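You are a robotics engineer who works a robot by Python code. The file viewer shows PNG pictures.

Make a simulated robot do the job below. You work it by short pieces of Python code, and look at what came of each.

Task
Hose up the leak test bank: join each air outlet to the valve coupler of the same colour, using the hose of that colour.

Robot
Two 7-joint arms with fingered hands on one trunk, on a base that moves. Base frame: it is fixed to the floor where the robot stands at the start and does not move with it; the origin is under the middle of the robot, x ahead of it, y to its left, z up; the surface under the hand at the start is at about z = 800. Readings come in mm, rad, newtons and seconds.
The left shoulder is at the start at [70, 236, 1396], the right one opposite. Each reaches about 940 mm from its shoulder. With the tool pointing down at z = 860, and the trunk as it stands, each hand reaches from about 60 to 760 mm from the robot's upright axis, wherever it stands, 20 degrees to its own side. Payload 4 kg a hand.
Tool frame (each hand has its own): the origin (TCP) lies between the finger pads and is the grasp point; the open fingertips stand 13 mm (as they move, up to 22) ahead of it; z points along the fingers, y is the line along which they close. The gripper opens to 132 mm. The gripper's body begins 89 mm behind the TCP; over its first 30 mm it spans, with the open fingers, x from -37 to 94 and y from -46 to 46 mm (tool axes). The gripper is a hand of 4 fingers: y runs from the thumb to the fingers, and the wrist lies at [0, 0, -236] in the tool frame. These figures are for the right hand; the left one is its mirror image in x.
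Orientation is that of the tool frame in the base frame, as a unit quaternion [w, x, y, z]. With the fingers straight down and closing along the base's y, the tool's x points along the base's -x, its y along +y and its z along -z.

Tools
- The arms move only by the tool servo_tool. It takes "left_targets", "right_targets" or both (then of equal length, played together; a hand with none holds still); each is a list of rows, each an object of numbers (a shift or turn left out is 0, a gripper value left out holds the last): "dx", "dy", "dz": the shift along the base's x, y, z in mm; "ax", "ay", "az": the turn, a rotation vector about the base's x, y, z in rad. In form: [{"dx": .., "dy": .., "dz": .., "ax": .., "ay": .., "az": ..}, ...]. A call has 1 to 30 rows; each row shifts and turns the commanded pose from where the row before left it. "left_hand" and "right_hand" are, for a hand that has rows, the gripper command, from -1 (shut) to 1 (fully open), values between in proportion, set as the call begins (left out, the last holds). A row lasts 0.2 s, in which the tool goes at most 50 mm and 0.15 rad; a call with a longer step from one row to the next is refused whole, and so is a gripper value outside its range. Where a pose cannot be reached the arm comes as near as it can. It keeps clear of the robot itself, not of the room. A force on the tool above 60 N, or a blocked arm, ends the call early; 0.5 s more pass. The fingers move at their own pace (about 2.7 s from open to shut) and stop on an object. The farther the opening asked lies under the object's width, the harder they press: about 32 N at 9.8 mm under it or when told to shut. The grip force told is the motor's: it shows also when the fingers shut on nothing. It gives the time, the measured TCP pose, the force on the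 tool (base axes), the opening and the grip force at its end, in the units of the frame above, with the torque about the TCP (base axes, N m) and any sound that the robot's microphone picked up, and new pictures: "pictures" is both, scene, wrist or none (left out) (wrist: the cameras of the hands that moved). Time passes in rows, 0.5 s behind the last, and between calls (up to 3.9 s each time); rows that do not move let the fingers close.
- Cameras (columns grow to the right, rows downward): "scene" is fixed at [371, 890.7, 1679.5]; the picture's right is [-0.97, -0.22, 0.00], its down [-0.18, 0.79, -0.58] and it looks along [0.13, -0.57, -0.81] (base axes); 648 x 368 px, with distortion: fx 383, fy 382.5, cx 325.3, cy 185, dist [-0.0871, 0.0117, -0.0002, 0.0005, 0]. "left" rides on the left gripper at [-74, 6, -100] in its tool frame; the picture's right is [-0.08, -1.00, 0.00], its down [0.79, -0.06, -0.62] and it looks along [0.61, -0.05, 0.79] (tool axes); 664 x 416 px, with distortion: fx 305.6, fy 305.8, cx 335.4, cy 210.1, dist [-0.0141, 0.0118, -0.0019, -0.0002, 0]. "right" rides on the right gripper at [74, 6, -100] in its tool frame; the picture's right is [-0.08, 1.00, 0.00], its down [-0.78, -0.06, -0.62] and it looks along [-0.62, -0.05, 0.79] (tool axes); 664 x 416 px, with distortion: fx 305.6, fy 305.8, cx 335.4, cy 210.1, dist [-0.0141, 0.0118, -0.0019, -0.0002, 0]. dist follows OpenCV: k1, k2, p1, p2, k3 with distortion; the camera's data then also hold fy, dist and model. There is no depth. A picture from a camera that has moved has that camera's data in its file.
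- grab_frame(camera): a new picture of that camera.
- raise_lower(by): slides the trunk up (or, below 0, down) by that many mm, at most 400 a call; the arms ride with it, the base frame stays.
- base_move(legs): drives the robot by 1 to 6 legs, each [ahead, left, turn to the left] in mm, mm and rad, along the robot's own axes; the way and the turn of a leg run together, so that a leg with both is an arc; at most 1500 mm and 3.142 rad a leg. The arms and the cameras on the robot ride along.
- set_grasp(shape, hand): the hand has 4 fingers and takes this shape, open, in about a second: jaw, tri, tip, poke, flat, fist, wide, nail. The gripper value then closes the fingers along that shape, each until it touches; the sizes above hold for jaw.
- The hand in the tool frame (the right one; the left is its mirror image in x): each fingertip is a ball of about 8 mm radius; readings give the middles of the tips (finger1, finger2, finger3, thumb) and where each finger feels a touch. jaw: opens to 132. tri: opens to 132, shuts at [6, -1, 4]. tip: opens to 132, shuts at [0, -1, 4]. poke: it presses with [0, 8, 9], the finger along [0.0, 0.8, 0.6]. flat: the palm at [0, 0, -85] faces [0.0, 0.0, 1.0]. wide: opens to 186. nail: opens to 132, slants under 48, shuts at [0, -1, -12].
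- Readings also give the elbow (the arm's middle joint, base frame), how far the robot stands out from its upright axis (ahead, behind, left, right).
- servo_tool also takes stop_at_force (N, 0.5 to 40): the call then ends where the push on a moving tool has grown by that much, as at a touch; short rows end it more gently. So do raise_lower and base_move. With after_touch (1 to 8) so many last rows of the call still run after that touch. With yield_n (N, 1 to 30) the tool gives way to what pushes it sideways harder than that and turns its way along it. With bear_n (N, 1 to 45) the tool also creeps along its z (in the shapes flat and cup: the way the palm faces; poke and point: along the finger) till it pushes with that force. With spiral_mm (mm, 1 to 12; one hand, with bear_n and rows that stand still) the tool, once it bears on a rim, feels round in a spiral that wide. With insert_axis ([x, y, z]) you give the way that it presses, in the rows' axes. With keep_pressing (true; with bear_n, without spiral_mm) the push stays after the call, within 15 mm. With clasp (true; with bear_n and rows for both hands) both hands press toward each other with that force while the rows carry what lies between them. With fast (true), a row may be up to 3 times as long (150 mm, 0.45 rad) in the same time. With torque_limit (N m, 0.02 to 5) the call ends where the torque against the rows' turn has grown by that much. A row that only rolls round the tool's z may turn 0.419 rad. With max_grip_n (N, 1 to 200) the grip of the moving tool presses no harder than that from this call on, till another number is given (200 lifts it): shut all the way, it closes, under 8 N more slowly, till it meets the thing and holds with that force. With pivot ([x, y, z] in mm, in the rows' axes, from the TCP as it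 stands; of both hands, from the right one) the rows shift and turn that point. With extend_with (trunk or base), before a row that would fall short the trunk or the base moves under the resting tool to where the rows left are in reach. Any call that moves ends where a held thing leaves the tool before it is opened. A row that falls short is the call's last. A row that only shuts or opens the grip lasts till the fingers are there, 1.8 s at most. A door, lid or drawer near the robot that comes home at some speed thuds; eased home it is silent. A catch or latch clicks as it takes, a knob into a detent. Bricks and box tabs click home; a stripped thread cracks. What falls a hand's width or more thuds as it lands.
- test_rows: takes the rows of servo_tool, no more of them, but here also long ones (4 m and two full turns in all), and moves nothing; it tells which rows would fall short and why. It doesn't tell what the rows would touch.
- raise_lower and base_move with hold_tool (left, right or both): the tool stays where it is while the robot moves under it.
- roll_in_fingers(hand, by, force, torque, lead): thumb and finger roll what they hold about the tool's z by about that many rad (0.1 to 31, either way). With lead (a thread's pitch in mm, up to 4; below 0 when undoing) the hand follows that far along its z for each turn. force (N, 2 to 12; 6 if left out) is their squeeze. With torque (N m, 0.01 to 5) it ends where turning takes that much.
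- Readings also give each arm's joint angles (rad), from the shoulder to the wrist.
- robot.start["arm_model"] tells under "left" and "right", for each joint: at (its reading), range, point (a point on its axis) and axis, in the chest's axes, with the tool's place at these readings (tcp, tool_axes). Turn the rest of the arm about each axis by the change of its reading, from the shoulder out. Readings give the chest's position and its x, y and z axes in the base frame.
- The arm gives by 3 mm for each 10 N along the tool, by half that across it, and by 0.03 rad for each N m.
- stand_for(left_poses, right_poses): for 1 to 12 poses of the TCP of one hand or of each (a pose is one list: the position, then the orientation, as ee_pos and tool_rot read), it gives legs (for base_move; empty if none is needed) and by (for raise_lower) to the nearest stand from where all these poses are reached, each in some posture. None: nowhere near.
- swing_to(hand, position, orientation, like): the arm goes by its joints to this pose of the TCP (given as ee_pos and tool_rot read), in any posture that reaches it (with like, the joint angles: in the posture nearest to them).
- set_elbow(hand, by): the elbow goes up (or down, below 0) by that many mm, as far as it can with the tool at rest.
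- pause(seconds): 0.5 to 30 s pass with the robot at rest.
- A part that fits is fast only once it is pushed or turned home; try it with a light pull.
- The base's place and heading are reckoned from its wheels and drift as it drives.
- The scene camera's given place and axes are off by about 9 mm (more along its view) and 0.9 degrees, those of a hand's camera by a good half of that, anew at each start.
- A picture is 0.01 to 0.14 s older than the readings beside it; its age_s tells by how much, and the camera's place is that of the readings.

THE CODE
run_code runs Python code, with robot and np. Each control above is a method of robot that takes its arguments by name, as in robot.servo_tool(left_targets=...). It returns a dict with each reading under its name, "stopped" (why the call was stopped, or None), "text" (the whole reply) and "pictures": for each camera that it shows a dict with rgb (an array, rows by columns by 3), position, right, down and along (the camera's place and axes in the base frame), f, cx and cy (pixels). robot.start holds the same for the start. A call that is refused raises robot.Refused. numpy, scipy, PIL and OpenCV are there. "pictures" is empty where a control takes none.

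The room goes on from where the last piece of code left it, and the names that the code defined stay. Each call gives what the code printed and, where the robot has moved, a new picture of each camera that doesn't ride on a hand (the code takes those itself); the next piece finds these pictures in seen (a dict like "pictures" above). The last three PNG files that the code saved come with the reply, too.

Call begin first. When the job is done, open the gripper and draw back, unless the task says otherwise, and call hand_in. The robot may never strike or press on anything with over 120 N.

Request:
begin()

```text
The code runs in /workdir/runs/start0.
time_s: 0.0
left_ee_pos: [325.0, 455.9, 1192.3]
left_tool_rot: [0.0, 0.0, 1.0, -0.001]
left_contact_force: [0.0, 0.0, -0.3]
left_wrist_torque: [0.01, -0.03, -0.01]
left_opening: 131.8
left_finger_force: 0.1
left_shape: jaw
left_fingertips: [[-22.3, 74.0, 4.9], [-0.4, 73.8, 4.5], [22.6, 74.0, 4.7], [-0.3, -76.2, 3.9]]
left_joint angles: [0.26, 2.161, -0.274, 2.3, -1.19, 0.433, -2.487]
left_elbow: [50.1, 524.9, 1584.1]
right_ee_pos: [484.4, 13.9, 1209.7]
right_tool_rot: [-0.001, 0.0, 1.0, -0.001]
right_contact_force: [-0.7, 0.5, -0.3]
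right_wrist_torque: [0.01, -0.02, -0.02]
right_opening: 131.8
right_finger_force: 0.0
right_shape: jaw
right_fingertips: [[23.2, 73.7, 4.6], [-0.3, 73.4, 4.6], [-22.6, 74.5, 5.1], [0.2, -74.7, 3.4]]
right_joint angles: [1.995, 0.166, -1.712, 1.67, -1.461, 0.407, 1.496]
right_elbow: [387.9, -263.4, 1535.3]
trunk travel left (down, up): [-875.0, 65.0]
robot x, y, heading: [-1.6, 0.1, -0.0]
stands out: [529.0, 288.0, 615.0, 319.0]
chest position: [3.2, 2.8, 1395.7]
chest axes: [[1.0, 0.0, -0.0027], [0.0, 1.0, -0.0017], [0.0027, 0.0017, 1.0]]
at 0 s; pictures: scene
```

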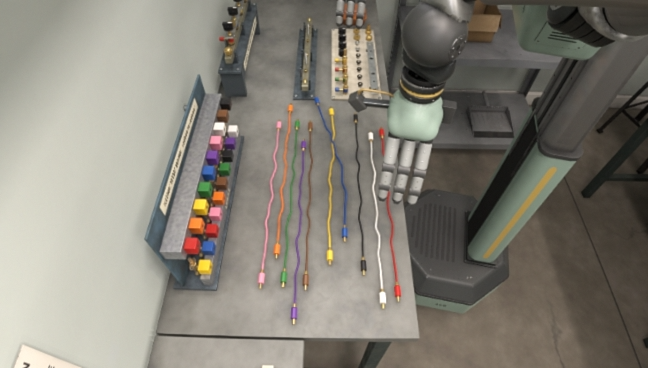

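```python
from PIL import Image
import cv2, json
print(robot.start.keys())
print({k:(v if k!='rgb' else v.shape) for k,v in robot.start['pictures']['scene'].items()})
def save(p,name,scale=2,crop=None):
    im=Image.fromarray(p['rgb'] if isinstance(p,dict) else p)
    if crop: im=im.crop(crop)
    im=im.resize((int(im.width*scale),int(im.height*scale)),Image.LANCZOS)
    im.save(name)
for c in ['scene','left','right']:
    r=robot.grab_frame(camera=c)
    print(r.keys()); print(r['text'])
    p=r['pictures'][c]
    save(p,c+'.png',2.4 if c=='scene' else 2)
print(robot.start['arm_model'])
```

```text
dict_keys(['stopped', 'text', 'time_s', 'left_ee_pos', 'left_tool_rot', 'left_contact_force', 'left_wrist_torque', 'left_opening', 'left_finger_force', 'left_shape', 'left_fingertips', 'left_joint angles', 'left_elbow', 'right_ee_pos', 'right_tool_rot', 'right_contact_force', 'right_wrist_torque', 'right_opening', 'right_finger_force', 'right_shape', 'right_fingertips', 'right_joint angles', 'right_elbow', 'trunk travel left (down, up)', 'robot x, y, heading', 'stands out', 'chest position', 'chest axes', 'pictures', 'arm_model'])
{'position': array([ 371. ,  890.7, 1679.5]), 'right': array([-0.9745, -0.2244,  0.    ]), 'down': array([-0.182 ,  0.7903, -0.585 ]), 'along': array([ 0.1313, -0.5701, -0.811 ]), 'f': 383.0, 'cx': 325.3, 'cy': 185.0, 'fy': 382.5, 'dist': array([-0.0871,  0.0117, -0.0002,  0.0005,  0.    ]), 'model': 'radial', 'age_s': 0.092, 'rgb': (368, 648, 3)}
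dict_keys(['stopped', 'text', 'taken', 'pictures'])
taken
dict_keys(['stopped', 'text', 'taken', 'pictures'])
taken
dict_keys(['stopped', 'text', 'taken', 'pictures'])
taken
{'left': {'at': [0.25988, 2.16072, -0.27367, 2.30034, -1.19066, 0.43302, -2.48675], 'range': [[-1.15192, 2.96706], [-0.40143, 2.56563], [-2.56563, 2.56563], [0.03491, 2.51327], [-1.46608, 1.46608], [-2.00713, 2.00713], [-3.00197, 3.00197]], 'point': [[66.2, 159.8, 0.7], [66.2, 233.1, 0.9], [51.1, 319.6, 57.0], [47.0, 526.1, 189.0], [297.7, 425.1, 108.7], [318.1, 451.4, 37.6], [318.3, 451.5, -17.4]], 'axis': [[0.0, -1.0, -0.0017], [0.9657, -0.0004, 0.2596], [0.1444, -0.83, -0.5387], [-0.0533, 0.5371, -0.8418], [-0.5509, -0.719, -0.4238], [-0.7932, 0.6089, -0.002], [-0.0044, -0.0024, 1.0]], 'slides': [False, False, False, False, False, False, False], 'tcp': [319.1, 452.0, -198.7], 'tool_axes': [[-1.0, -0.0002, -0.0044], [-0.0002, 1.0, 0.0024], [0.0044, 0.0024, -1.0]]}, 'right': {'at': [1.99421, 0.16633, -1.71164, 1.66976, -1.46049, 0.40666, 1.49662], 'range': [[-1.15192, 2.96706], [-0.40143, 2.56563], [-2.56563, 2.56563], [0.03491, 2.51327], [-1.46608, 1.46608], [-2.00713, 2.00713], [-3.00197, 3.00197]], 'point': [[66.2, -164.7, 0.2], [66.2, -237.9, 0.0], [159.8, -255.3, 42.5], [384.6, -265.1, 139.7], [446.3, 9.6, 124.7], [477.6, 7.5, 52.7], [477.8, 7.6, -2.3]], 'axis': [[0.0, -1.0, -0.0017], [0.4133, 0.0016, -0.9106], [0.898, -0.1663, 0.4073], [-0.388, 0.1369, 0.9114], [0.9141, -0.0691, 0.3995], [0.0742, 0.9972, 0.0027], [0.0045, 0.0023, -1.0]], 'slides': [False, False, False, False, False, False, False], 'tcp': [478.7, 8.0, -183.6], 'tool_axes': [[-1.0, 0.0001, -0.0045], [0.0001, 1.0, 0.0023], [0.0045, 0.0023, -1.0]]}}
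at 0 s; pictures: scene.png, left.png, right.png
```

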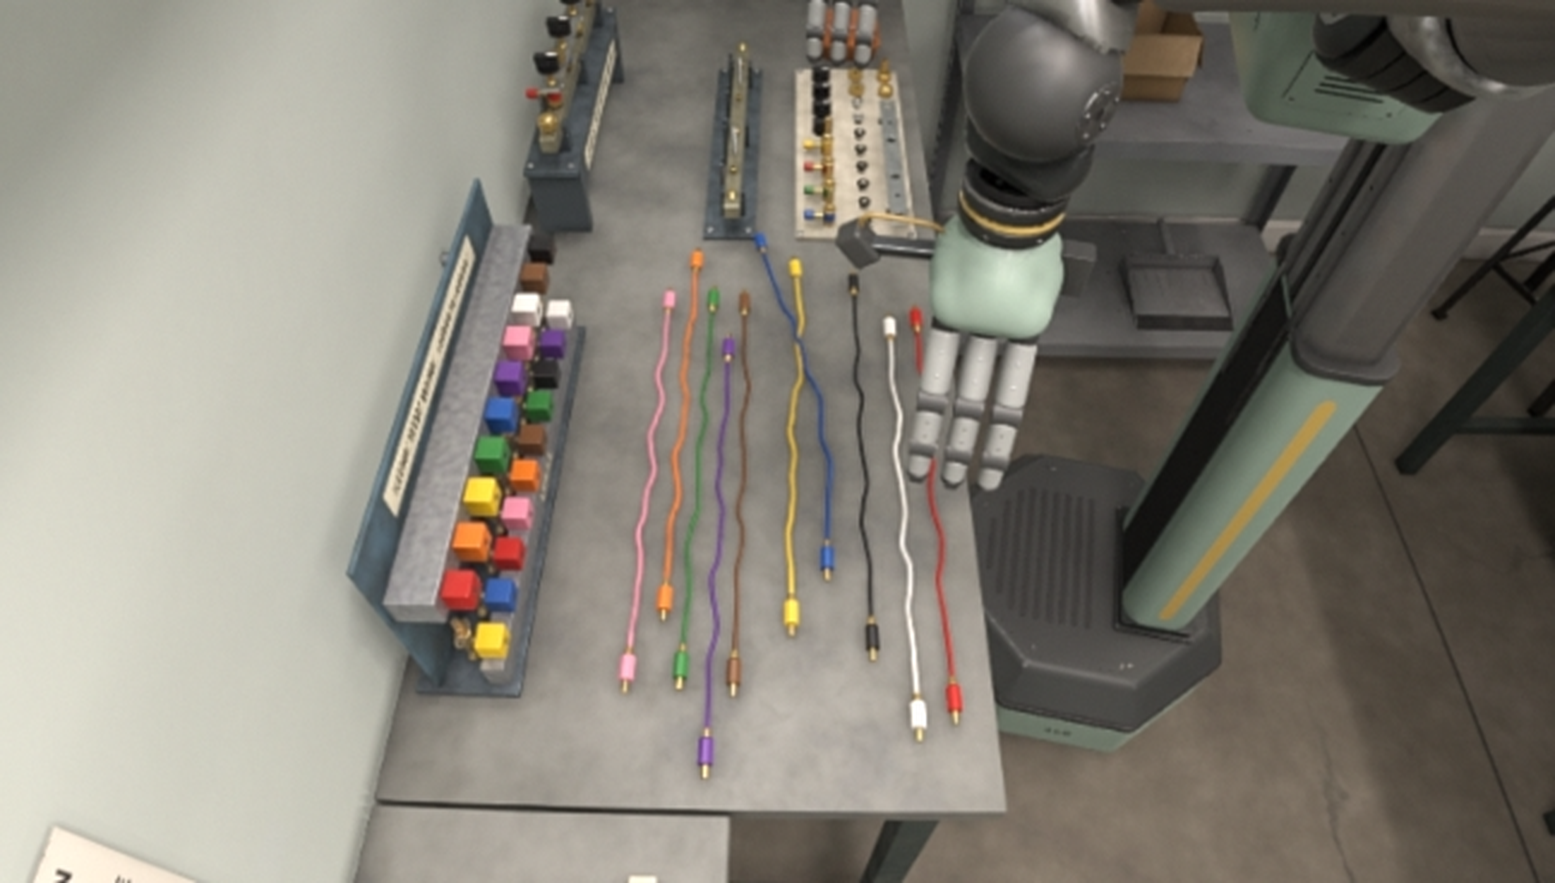

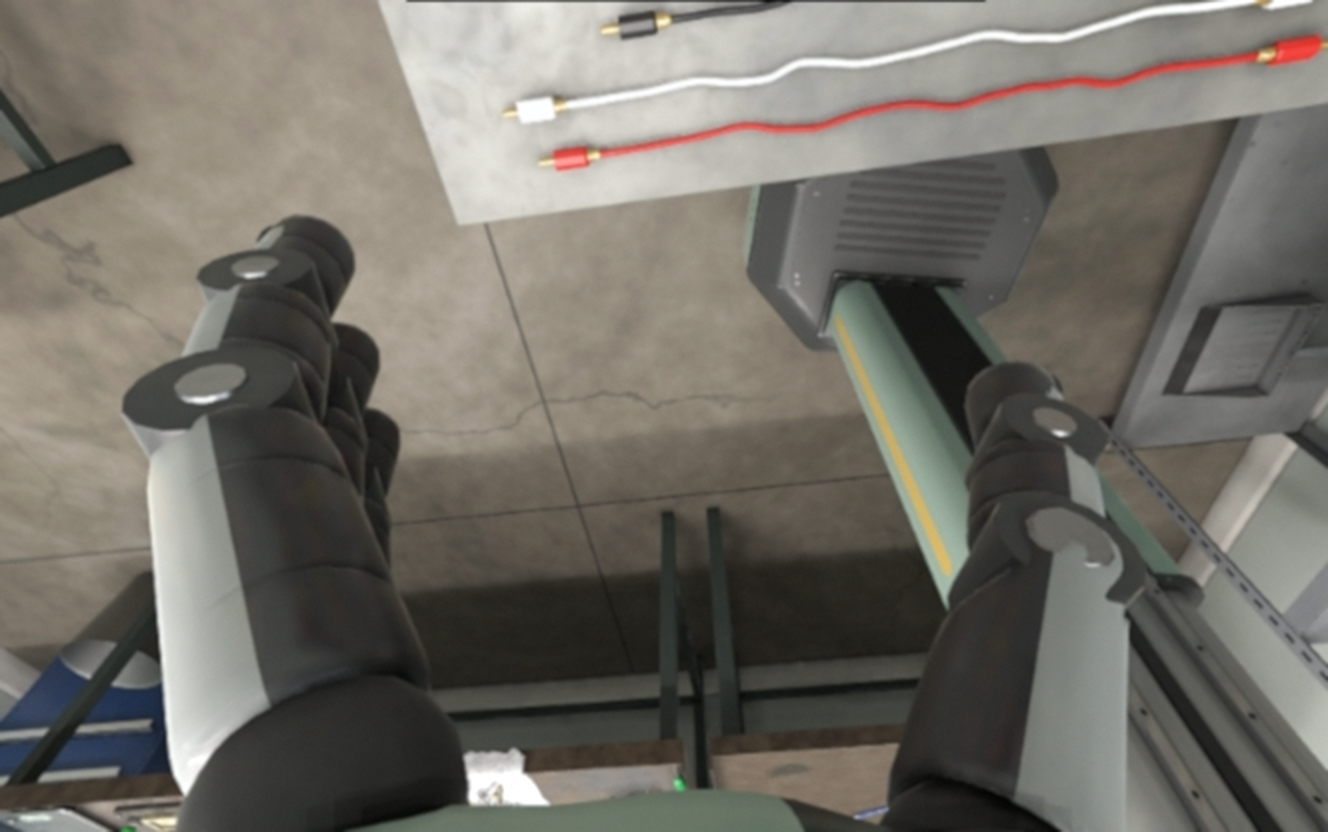

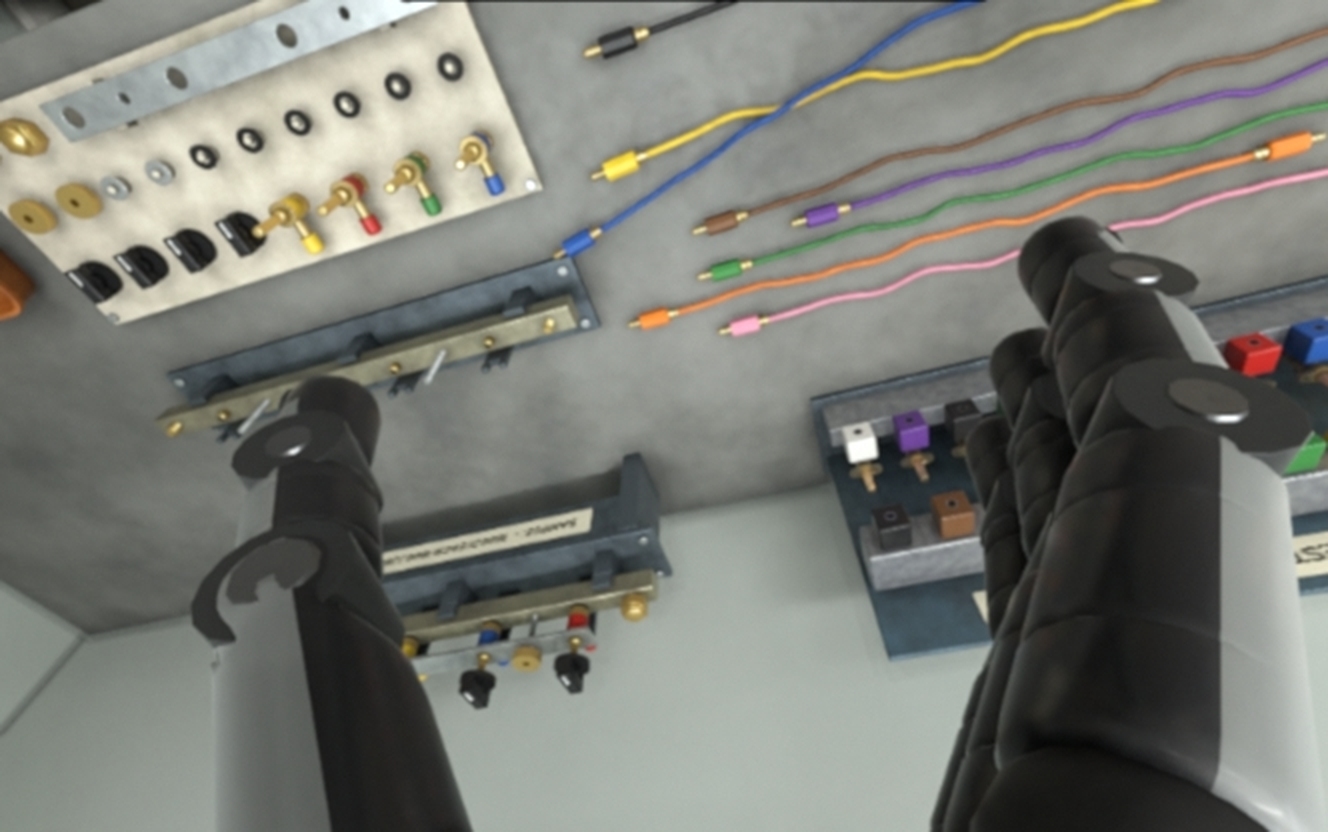

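```python
from scipy.spatial.transform import Rotation as Rot
def grab(c): return robot.grab_frame(camera=c)['pictures'][c]
def Kd(p): return np.array([[p['f'],0,p['cx']],[0,p.get('fy',p['f']),p['cy']],[0,0,1.]]), np.array(p['dist'],float)
def Rc(p): return np.array([p['right'],p['down'],p['along']]).T
def ray(p,uv):
    K,d=Kd(p); n=cv2.undistortPoints(np.array([[uv]],float),K,d)[0,0]
    v=Rc(p)@np.array([n[0],n[1],1.]); return np.array(p['position'],float), v/np.linalg.norm(v)
def onz(p,uv,z):
    o,v=ray(p,uv); return o+v*(z-o[2])/v[2]
def proj(p,X):
    K,d=Kd(p); Xc=(np.atleast_2d(X)-p['position'])@Rc(p)
    return cv2.projectPoints(Xc.astype(float),np.zeros(3),np.zeros(3),K,d)[0][:,0].squeeze()
def tri(obs):
    A=np.zeros((3,3));b=np.zeros(3)
    for p,uv in obs:
        o,v=ray(p,uv); M=np.eye(3)-np.outer(v,v); A+=M;b+=M@o
    X=np.linalg.solve(A,b)
    return X,[np.round(proj(p,X)-uv,1) for p,uv in obs]
np.set_printoptions(precision=1,suppress=True,linewidth=160)
S0=grab('scene');L0=grab('left');R0=grab('right')
for n,uv in dict(tc_nearleft=(1006,811),tc_farleft=(378,800),te=(930,240),bank_fl=(521,696),bank_bl=(417,692),bank_fr=(586,328),pinkL=(627,668),pinkR=(670,299),redL=(954,698),redR=(916,319),purpL=(706,750),blueR=(761,243)).items():
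    print(n,onz(S0,np.array(uv)/2.4,800))
for n,(a,b) in dict(pinkR=((670,299),(743,326)),orR=((697,259),(654,319)),yelR=((796,268),(621,166)),whiteV=((559,312),(860,440)),blackO=((541,246),(892,524)),brownO=((534,274),(953,510)),redV=((509,550),(1254,352))).items():
    print(n,tri([(S0,np.array(a)/2.4),(R0,np.array(b)/2)]))
save(S0,'a.png',6,(130,70,260,300))
save(R0,'b.png',5,(390,130,664,340))
```

```text
tc_nearleft [214.9 636.  800. ]
tc_farleft [791.1 762.5 800. ]
te [ 387.5 -122.4  800. ]
bank_fl [696.1 632.7 800. ]
bank_bl [800.6 654.3 800. ]
bank_fr [803.2 147.3 800. ]
pinkL [602.  579.5 800. ]
pinkR [711.3  72.5 800. ]
redL [276.2 536.9 800. ]
redR [385.8  35.1 800. ]
purpL [502.  641.7 800. ]
blueR [618.9 -61.8 800. ]
pinkR (array([711.7,  64.4, 788.9]), [array([1. , 0.7]), array([-0.2,  2. ])])
orR (array([698.4, -20.8, 787.2]), [array([0.9, 0.7]), array([-0.2,  2. ])])
yelR (array([557.3, -34.1, 787.9]), [array([1.4, 0.6]), array([0.2, 3.4])])
whiteV (array([816.5, 173.5, 848.2]), [array([1.3, 1.2]), array([-0.4,  2.7])])
blackO (array([817.1, 174.1, 958.1]), [array([1.2, 1.3]), array([-0.4,  2.8])])
brownO (array([804.6, 221.9, 959.6]), [array([1.7, 1.7]), array([-0.6,  3.8])])
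redV (array([740.4, 506.8, 853.1]), [array([2.4, 1.4]), array([-1. ,  3.9])])
at 0 s; pictures: a.png, b.png
```

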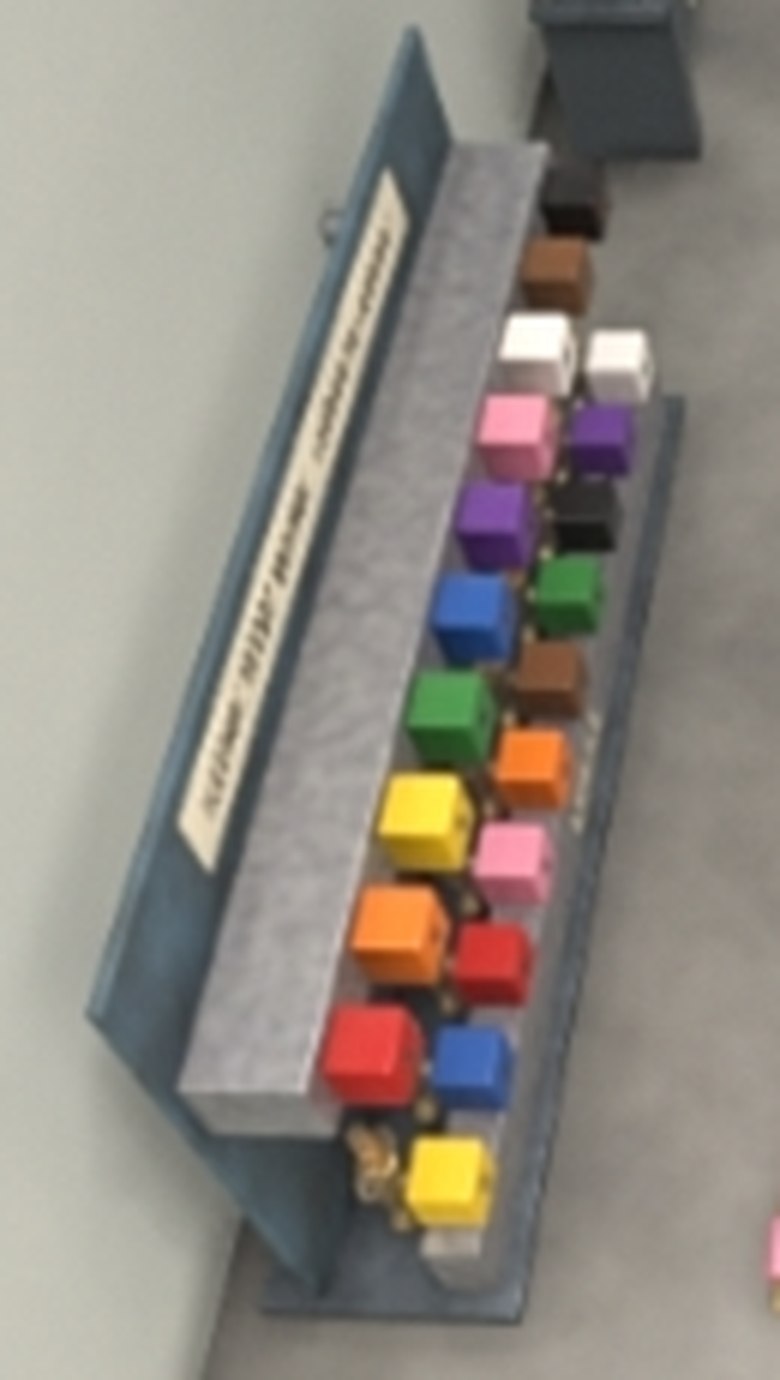

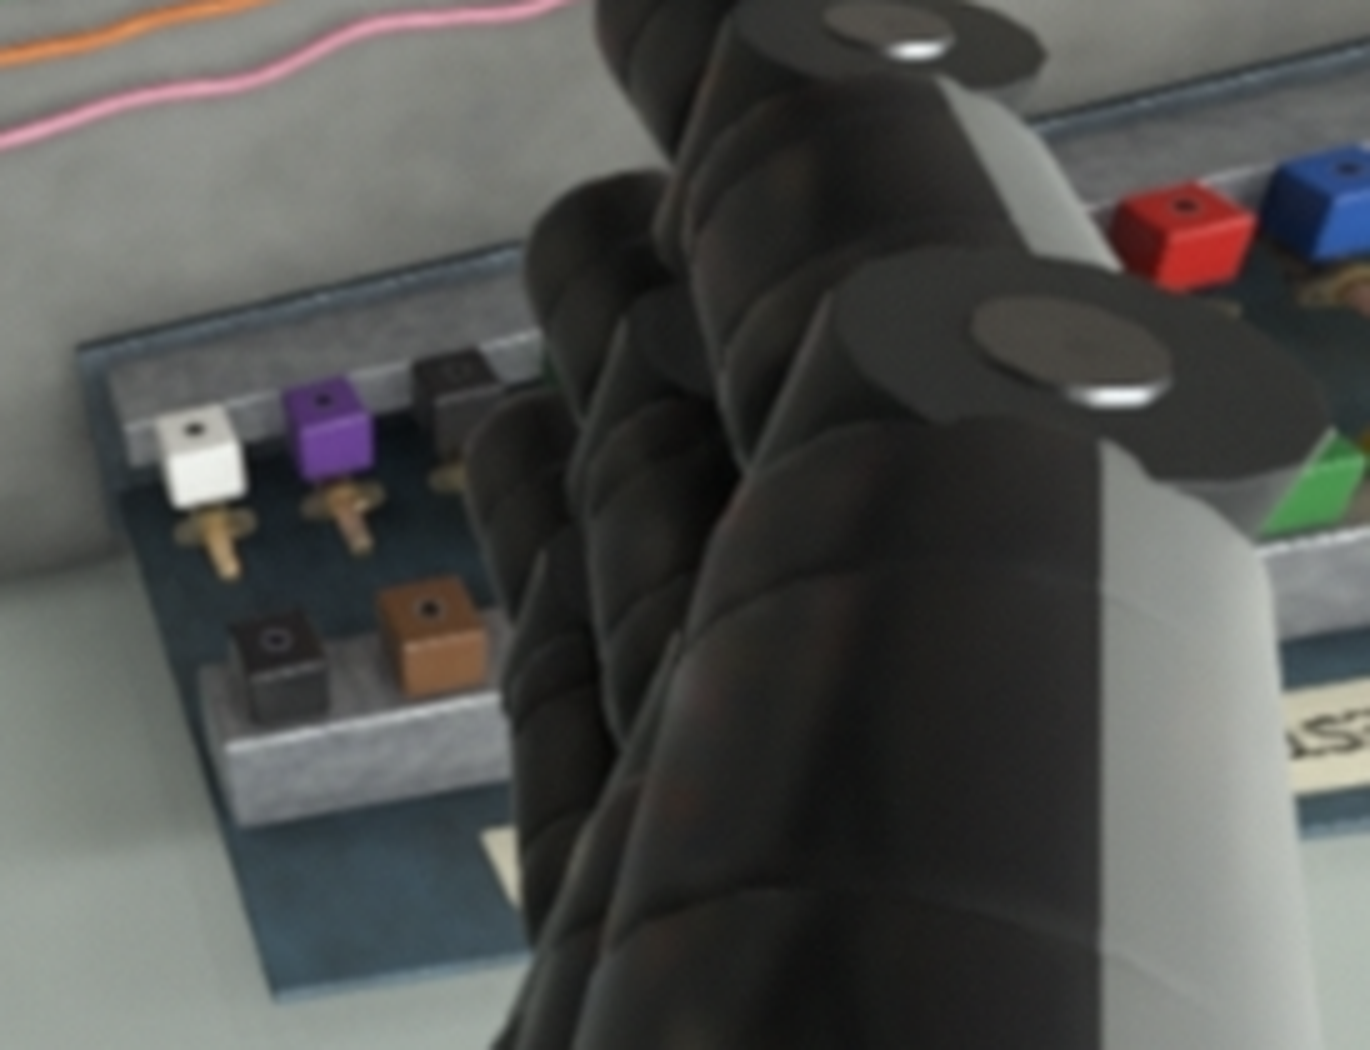

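```python
ST=dict(robot.start)
def upd(r):
    global ST
    for k,v in r.items():
        if k!='pictures': ST[k]=v
    return r
r=upd(robot.base_move(legs=[[0,0,0.216],[30,210,0]]))
print(r['text'])
for c in ['left','right']:
    save(grab(c),c+'.png',1.5)
```

```text
time_s: 3.1
left_ee_pos: [206.0, 728.7, 1192.5]
left_tool_rot: [-0.001, -0.106, 0.994, -0.002]
left_contact_force: [-0.6, -0.4, -0.5]
left_wrist_torque: [0.03, 0.02, 0.01]
left_opening: 131.8
left_finger_force: 0.1
left_shape: jaw
left_fingertips: [[-22.3, 74.0, 4.9], [-0.4, 73.8, 4.5], [22.6, 74.0, 4.7], [-0.3, -76.2, 3.9]]
left_joint angles: [0.26, 2.161, -0.276, 2.299, -1.19, 0.435, -2.489]
left_elbow: [-79.1, 742.2, 1585.3]
right_ee_pos: [456.0, 328.5, 1208.1]
right_tool_rot: [-0.001, -0.107, 0.994, -0.003]
right_contact_force: [0.0, -0.5, 0.0]
right_wrist_torque: [0.02, -0.01, -0.03]
right_opening: 131.8
right_finger_force: 0.0
right_shape: jaw
right_fingertips: [[23.2, 73.7, 4.6], [-0.3, 73.4, 4.6], [-22.6, 74.5, 5.1], [0.2, -74.7, 3.4]]
right_joint angles: [1.995, 0.164, -1.712, 1.669, -1.463, 0.408, 1.496]
right_elbow: [419.9, 39.7, 1536.0]
trunk travel left (down, up): [-875.0, 65.0]
robot x, y, heading: [-17.3, 215.0, 0.206]
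stands out: [529.0, 288.0, 618.0, 316.0]
chest position: [-13.6, 218.1, 1396.0]
chest axes: [[0.9775, 0.2109, -0.0028], [-0.2109, 0.9775, -0.0033], [0.0021, 0.0038, 1.0]]
at 3 s; pictures: scene, left.png, right.png
```

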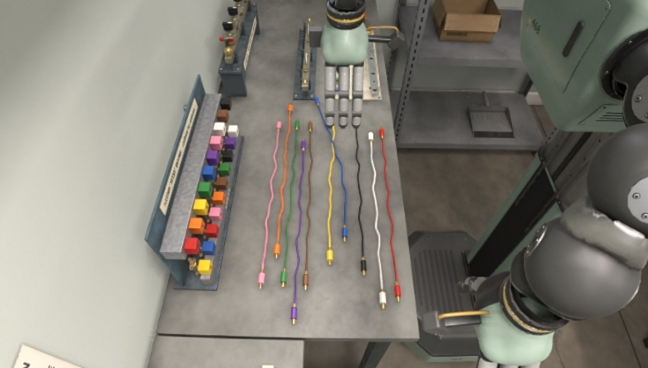

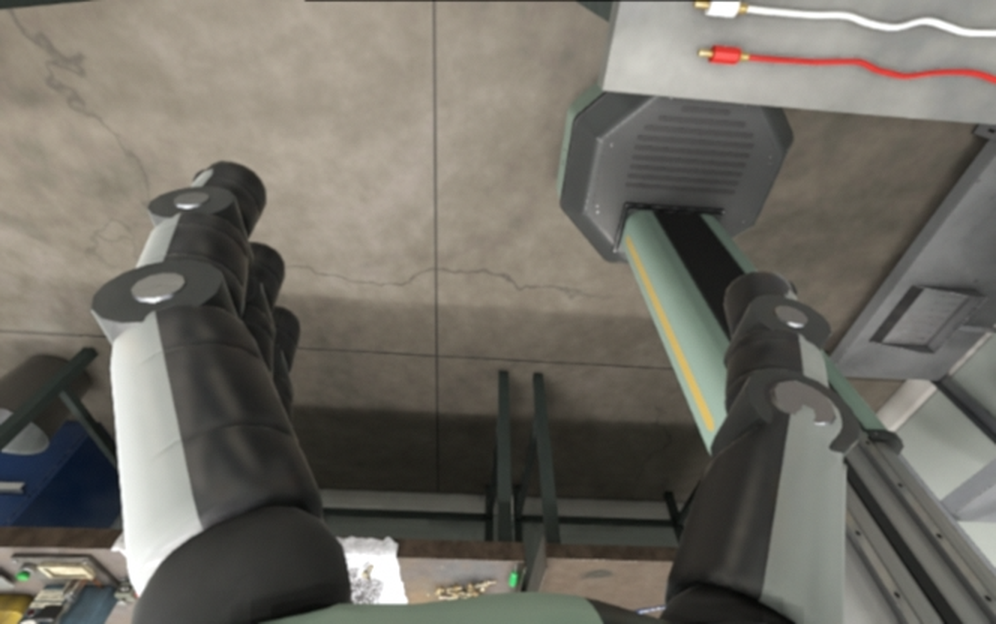

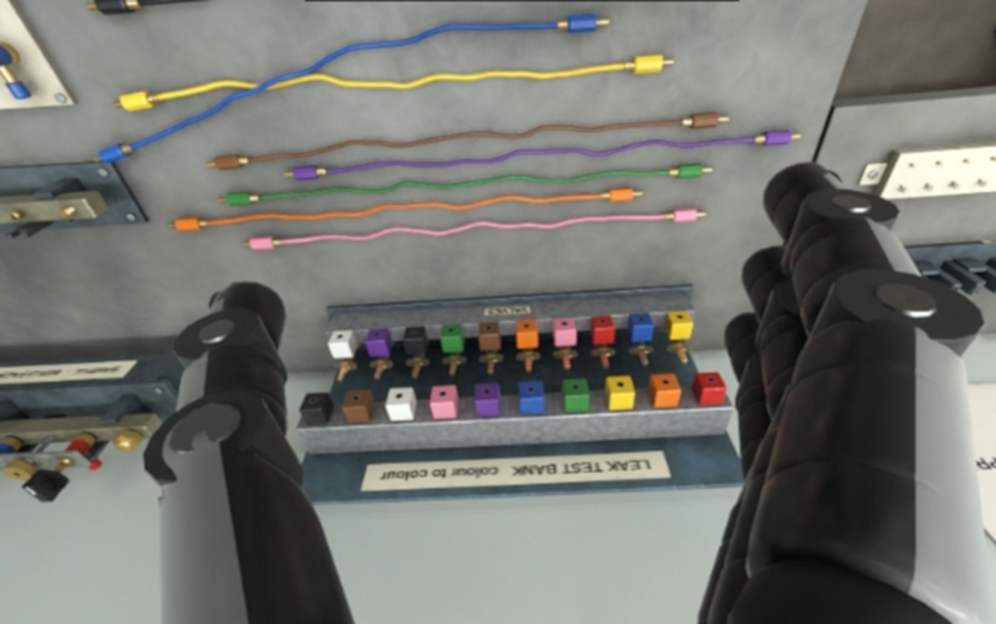

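```python
A0=0.216
RT=Rot.from_rotvec([0,0,A0]).as_matrix()   # table->base
def T2B(p): return RT@np.array(p,float)
def B2T(p): return RT.T@np.array(p,float)
def q2R(q): return Rot.from_quat([q[1],q[2],q[3],q[0]]).as_matrix()
def R2q(R):
    x,y,z,w=Rot.from_matrix(R).as_quat(); return [w,x,y,z]
def pose(h): return np.array(ST[h+'_ee_pos'],float), q2R(ST[h+'_tool_rot'])
def poseT(h):
    p,R=pose(h); return B2T(p),RT.T@R
def ori(h,psi,th,cam='rear'):
    # table frame; psi heading (deg), th tilt from vertical (deg)
    psi=np.radians(psi);th=np.radians(th)
    f=np.array([np.cos(psi),np.sin(psi),0]);l=np.array([-np.sin(psi),np.cos(psi),0])
    z=f*np.sin(th)-np.array([0,0,1.])*np.cos(th)
    s=1 if (h=='right')==(cam=='rear') else -1
    y=s*l; return np.array([np.cross(y,z),y,z]).T
def mkrows(p0,R0,p1,R1,step=40,astep=0.13,nmin=1):
    # table frame poses -> rows in base axes
    d=RT@(np.array(p1,float)-p0); w=RT@Rot.from_matrix(R1@R0.T).as_rotvec()
    n=int(max(nmin,np.ceil(np.linalg.norm(d)/step),np.ceil(np.linalg.norm(w)/astep)))
    return [dict(dx=d[0]/n,dy=d[1]/n,dz=d[2]/n,ax=w[0]/n,ay=w[1]/n,az=w[2]/n) for _ in range(n)]
def pathrows(h,wps,step=40,astep=0.13):
    p,R=poseT(h); rows=[]
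    for p1,R1 in wps:
        p1=p if p1 is None else np.array(p1,float); R1=R if R1 is None else R1
        rows+=mkrows(p,R,p1,R1,step,astep); p,R=p1,R1
    return rows,p,R
def servo(h,rows,grip=None,**kw):
    a={h+'_targets':[{k:float(v) for k,v in r.items()} for r in rows]}
    if grip is not None: a[h+'_hand']=float(grip)
    return upd(robot.servo_tool(**a,**kw))
def brief(h):
    p,R=poseT(h)
    return f"{h} p={p} F={B2T(ST[h+'_contact_force'])} open={ST[h+'_opening']} gf={ST[h+'_finger_force']} q={np.round(ST[h+'_joint angles'],2).tolist()} stop={ST['stopped']}"
def path(h,wps,grip=None,step=40,astep=0.13,quiet=False,**kw):
    rows,p1,R1=pathrows(h,wps,step,astep)
    for i in range(0,len(rows),30):
        r=servo(h,rows[i:i+30],grip,**kw)
        if r['stopped']: break
    p,R=poseT(h); e=np.linalg.norm(p-p1); ea=np.linalg.norm(Rot.from_matrix(R@R1.T).as_rotvec())
    if not quiet or e>4 or ea>0.04 or r['stopped']: print(brief(h),f'err={e:.1f} {ea:.3f}')
    if r['stopped']: print(r['text'].split('time_s')[0])
    return r
def go(h,p=None,R=None,**kw): return path(h,[(p,R)],**kw)
def test(h,wps):
    rows,_,_=pathrows(h,wps,step=300,astep=0.8)
    return robot.test_rows(**{h+'_targets':[{k:float(v) for k,v in r.items()} for r in rows]})['text']
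def shot(h):
    p=dict(grab(h)); p['tcp'],p['Rt']=pose(h); p['hand']=h; return p
V=[shot('right')]
print(upd(robot.set_grasp(shape='tip',hand='right'))['text'])
print(poseT('right'))
go('right',(600,210,1090),ori('right',0,15))
V.append(shot('right')); save(V[-1],'right.png',2)
```

```text
time_s: 4.0
left_ee_pos: [204.4, 726.7, 1192.5]
left_tool_rot: [-0.001, -0.107, 0.994, -0.001]
left_contact_force: [-0.9, -0.4, 0.0]
left_wrist_torque: [0.01, 0.02, 0.01]
left_opening: 131.8
left_finger_force: 0.1
left_shape: jaw
left_fingertips: [[-22.3, 74.0, 4.9], [-0.4, 73.8, 4.5], [22.6, 74.0, 4.7], [-0.3, -76.2, 3.9]]
left_joint angles: [0.26, 2.161, -0.274, 2.3, -1.19, 0.435, -2.485]
left_elbow: [-77.0, 740.0, 1584.1]
right_ee_pos: [455.4, 326.1, 1210.2]
right_tool_rot: [-0.001, -0.106, 0.994, -0.001]
right_contact_force: [0.0, 0.1, 0.1]
right_wrist_torque: [0.0, 0.03, -0.02]
right_opening: 131.9
right_finger_force: 0.0
right_shape: tip
right_fingertips: [[22.5, 99.0, -9.1], [-0.3, 73.4, 4.6], [-22.3, 98.8, -9.6], [0.6, -76.0, 3.9]]
right_joint angles: [1.995, 0.166, -1.712, 1.67, -1.461, 0.408, 1.496]
right_elbow: [418.4, 38.3, 1534.1]
trunk travel left (down, up): [-875.0, 65.0]
robot x, y, heading: [-17.3, 214.9, 0.206]
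stands out: [529.0, 288.0, 615.0, 319.0]
chest position: [-14.3, 215.7, 1397.0]
chest axes: [[0.9776, 0.2106, -0.0027], [-0.2107, 0.9776, -0.0017], [0.0023, 0.0022, 1.0]]
(array([ 514.7,  220.9, 1210.2]), array([[-1.,  0., -0.],
       [ 0.,  1., -0.],
       [ 0., -0., -1.]]))
right p=[ 601.8  210.3 1091.1] F=[-0.4 -0.3  0.2] open=131.8 gf=0.0 q=[1.92, 0.12, -2.04, 1.66, -1.1, 0.05, 1.52] stop=None err=2.1 0.003
at 6 s; pictures: scene, right.png
```

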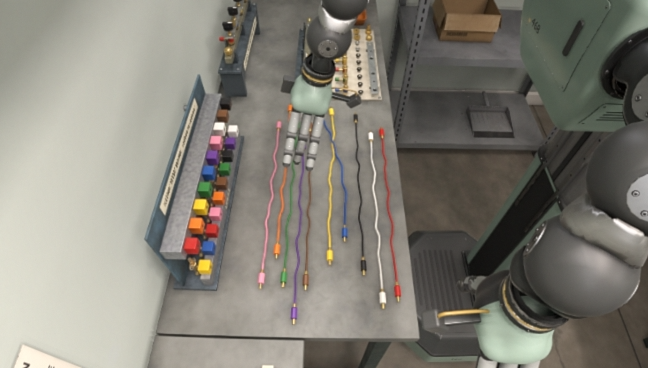

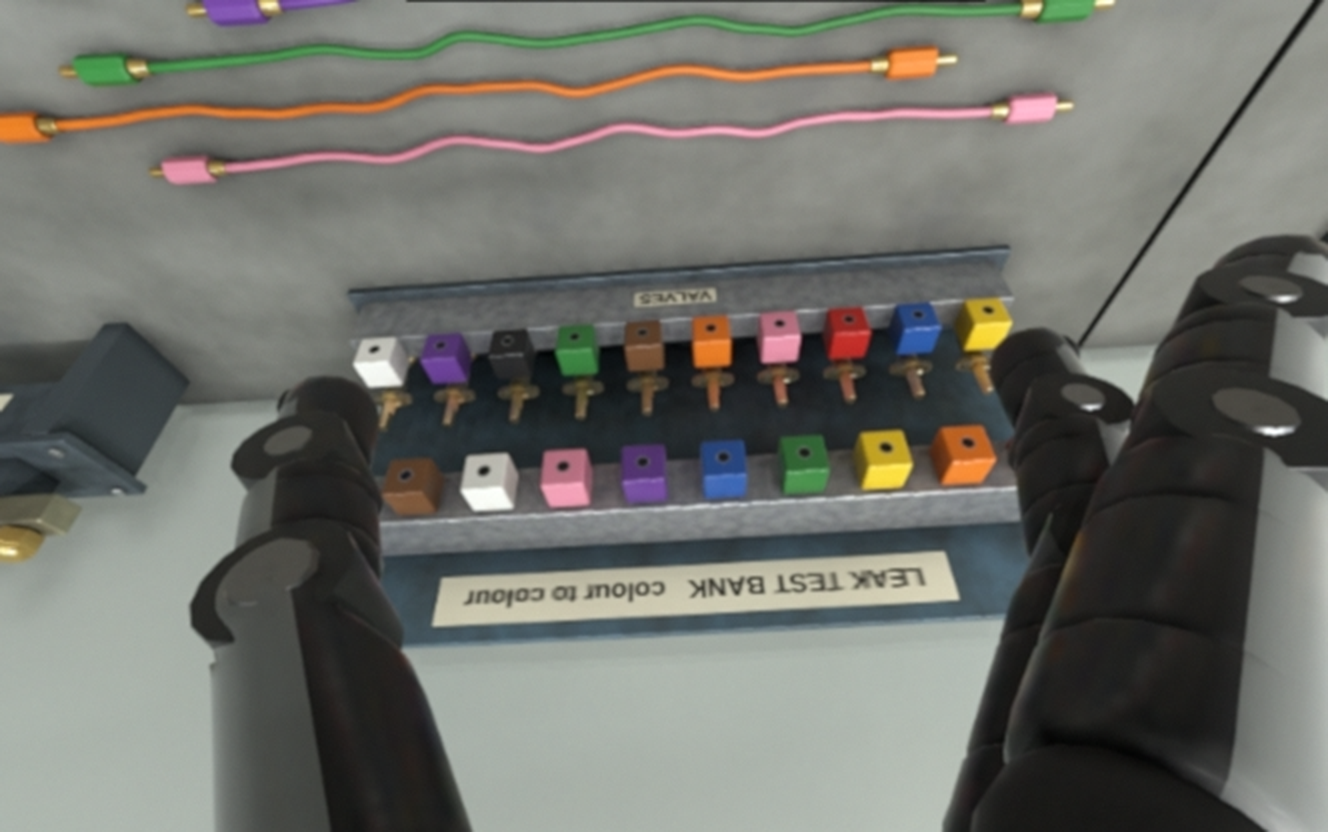

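```python
for sh in ['tri','nail','tip']:
    upd(robot.set_grasp(shape=sh,hand='right')); print(sh,ST['right_opening'],ST['right_fingertips'])
    for g in [-0.45,-0.75]:
        servo('right',[{}]*9,g); print(g,ST['right_opening'],ST['right_fingertips'])
    save(grab('right'),sh+'.png',1.3)
print(poseT('right')[0])
```

```text
tri 131.5 [[22.9, 75.2, 4.9], [-0.3, 73.4, 4.6], [-23.2, 101.5, -11.5], [-0.2, -75.0, 3.7]]
-0.45 37.4 [[23.3, 25.6, 5.8], [-0.2, 25.9, 5.5], [-23.1, 99.9, -9.4], [0.1, -27.3, 3.2]]
-0.75 16.9 [[23.6, 15.8, 5.6], [0.0, 16.4, 4.6], [-23.1, 99.9, -9.4], [-0.5, -18.0, 3.9]]
nail 131.6 [[23.0, 93.9, -5.6], [0.0, 73.5, 5.4], [-23.1, 99.9, -9.4], [-0.3, -71.8, 4.7]]
-0.45 36.1 [[22.8, 102.8, -11.6], [0.2, 26.0, -11.2], [-23.0, 101.4, -10.4], [0.1, -28.4, -11.6]]
-0.75 16.7 [[22.9, 101.3, -10.8], [0.0, 15.6, -11.0], [-21.9, 102.9, -12.3], [-0.2, -17.7, -12.9]]
tip 132.1 [[22.9, 101.3, -10.8], [-0.2, 73.5, 5.9], [-21.9, 102.9, -12.3], [-0.6, -73.3, 5.0]]
-0.45 37.2 [[23.4, 99.7, -10.2], [0.2, 26.2, 5.4], [-22.5, 102.2, -11.9], [0.0, -27.3, 2.7]]
-0.75 16.3 [[23.4, 99.7, -10.2], [0.3, 16.5, 4.5], [-23.2, 97.7, -8.0], [0.5, -18.6, 3.7]]
[ 602.1  210.3 1090.7]
at 30 s; pictures: scene, tri.png, nail.png, tip.png
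```

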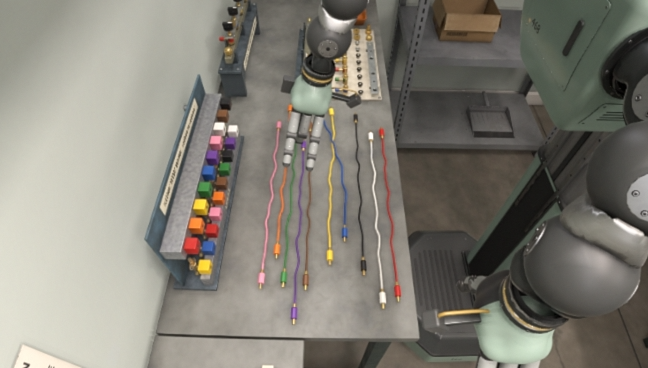

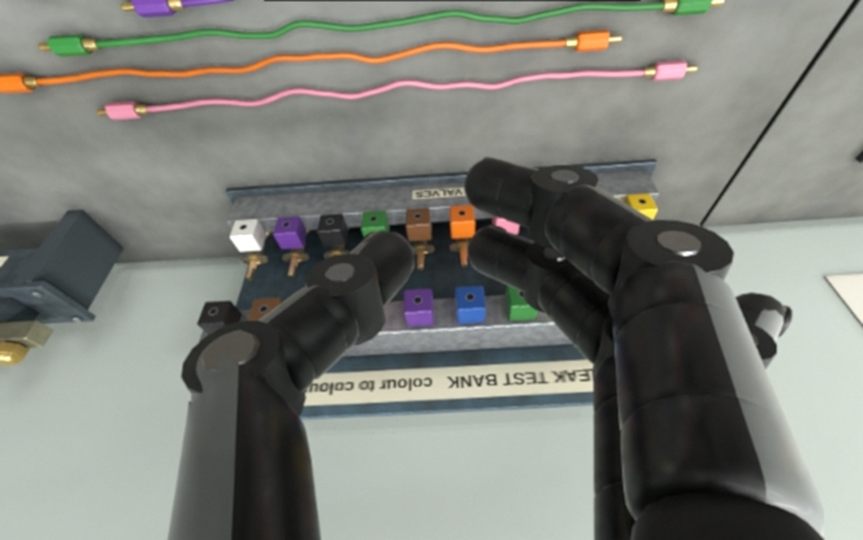

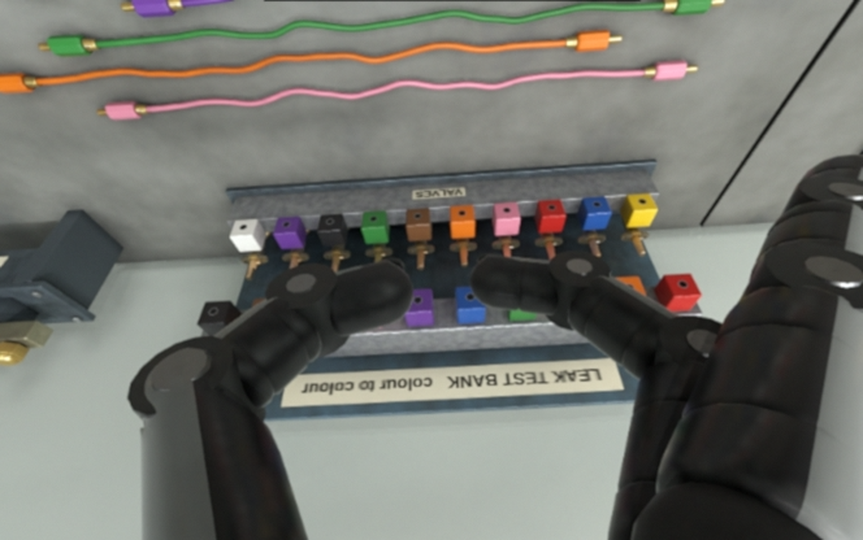

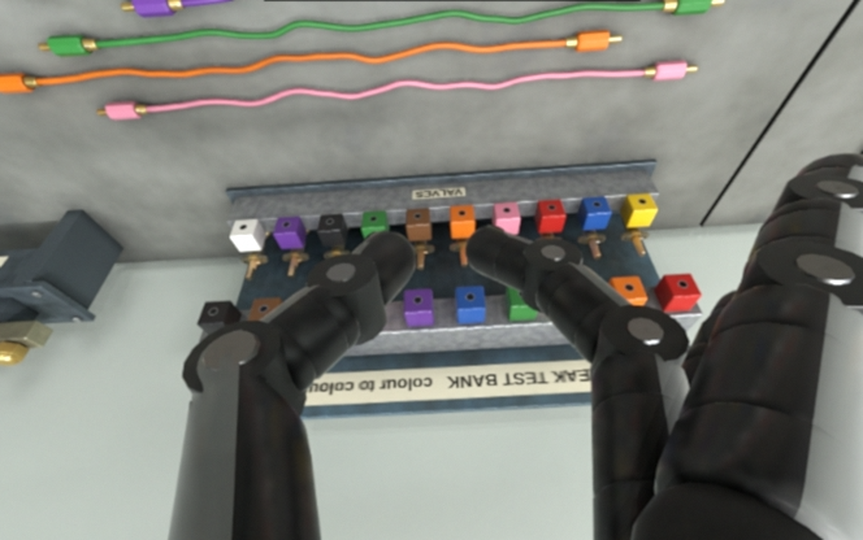

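```python
r=upd(robot.raise_lower(by=-120)); print(brief('right'))
servo('right',[{}]*10,1)
views=[((690,210,930),0,35),((690,90,930),0,35),((690,90,1000),-10,25),((680,250,1000),15,30),((660,300,930),10,40),((700,150,890),0,30)]
for i,(p,psi,th) in enumerate(views):
    go('right',p,ori('right',psi,th)); robot.pause(seconds=0.5); upd(robot.pause(seconds=0.5))
    V.append(shot('right'))
def mosaic(ims,name,cols=2,scale=1):
    ims=[i['rgb'] if isinstance(i,dict) else np.array(i) for i in ims]
    h=max(i.shape[0] for i in ims);w=max(i.shape[1] for i in ims)
    rows=(len(ims)+cols-1)//cols; M=np.zeros((rows*h,cols*w,3),np.uint8)
    for k,i in enumerate(ims): M[k//cols*h:k//cols*h+i.shape[0],k%cols*w:k%cols*w+i.shape[1]]=i
    save(M,name,scale)
mosaic(V[2:],'m.png',2,1.2)
```

```text
right p=[601.6 208.9 971.7] F=[0.5 0.3 0.3] open=16.3 gf=0.1 q=[1.92, 0.12, -2.04, 1.65, -1.1, 0.05, 1.52] stop=None
right p=[690.2 212.7 932.1] F=[ 1.  -0.4 -0.1] open=131.3 gf=0.1 q=[1.83, 0.05, -2.18, 1.55, -0.93, -0.34, 1.49] stop=None err=3.4 0.004
right p=[690.7  90.6 929.9] F=[ 0.6 -0.2  0.5] open=131.3 gf=0.1 q=[1.82, 0.41, -2.17, 1.74, -0.86, -0.45, 1.26] stop=None err=0.9 0.004
right p=[688.   89.1 999. ] F=[ 0.4 -0.3  0.4] open=131.3 gf=0.0 q=[1.91, 0.36, -2.04, 1.61, -1.14, -0.13, 1.41] stop=None err=2.4 0.005
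right p=[677.9 248.9 998.7] F=[-0.9 -0.1 -0.9] open=131.3 gf=0.0 q=[1.88, 0.13, -2.0, 1.56, -0.99, -0.17, 1.18] stop=None err=2.7 0.003
right p=[661.7 300.9 929.2] F=[0.1 0.7 0.4] open=131.3 gf=0.0 q=[1.73, -0.04, -2.07, 1.54, -0.94, -0.52, 1.38] stop=None err=2.0 0.007
right p=[699.6 148.9 891.5] F=[ 0.1 -1.   0.5] open=131.3 gf=0.1 q=[1.74, 0.22, -2.16, 1.52, -0.88, -0.32, 1.3] stop=None err=1.9 0.002
at 49 s; pictures: scene, m.png
```

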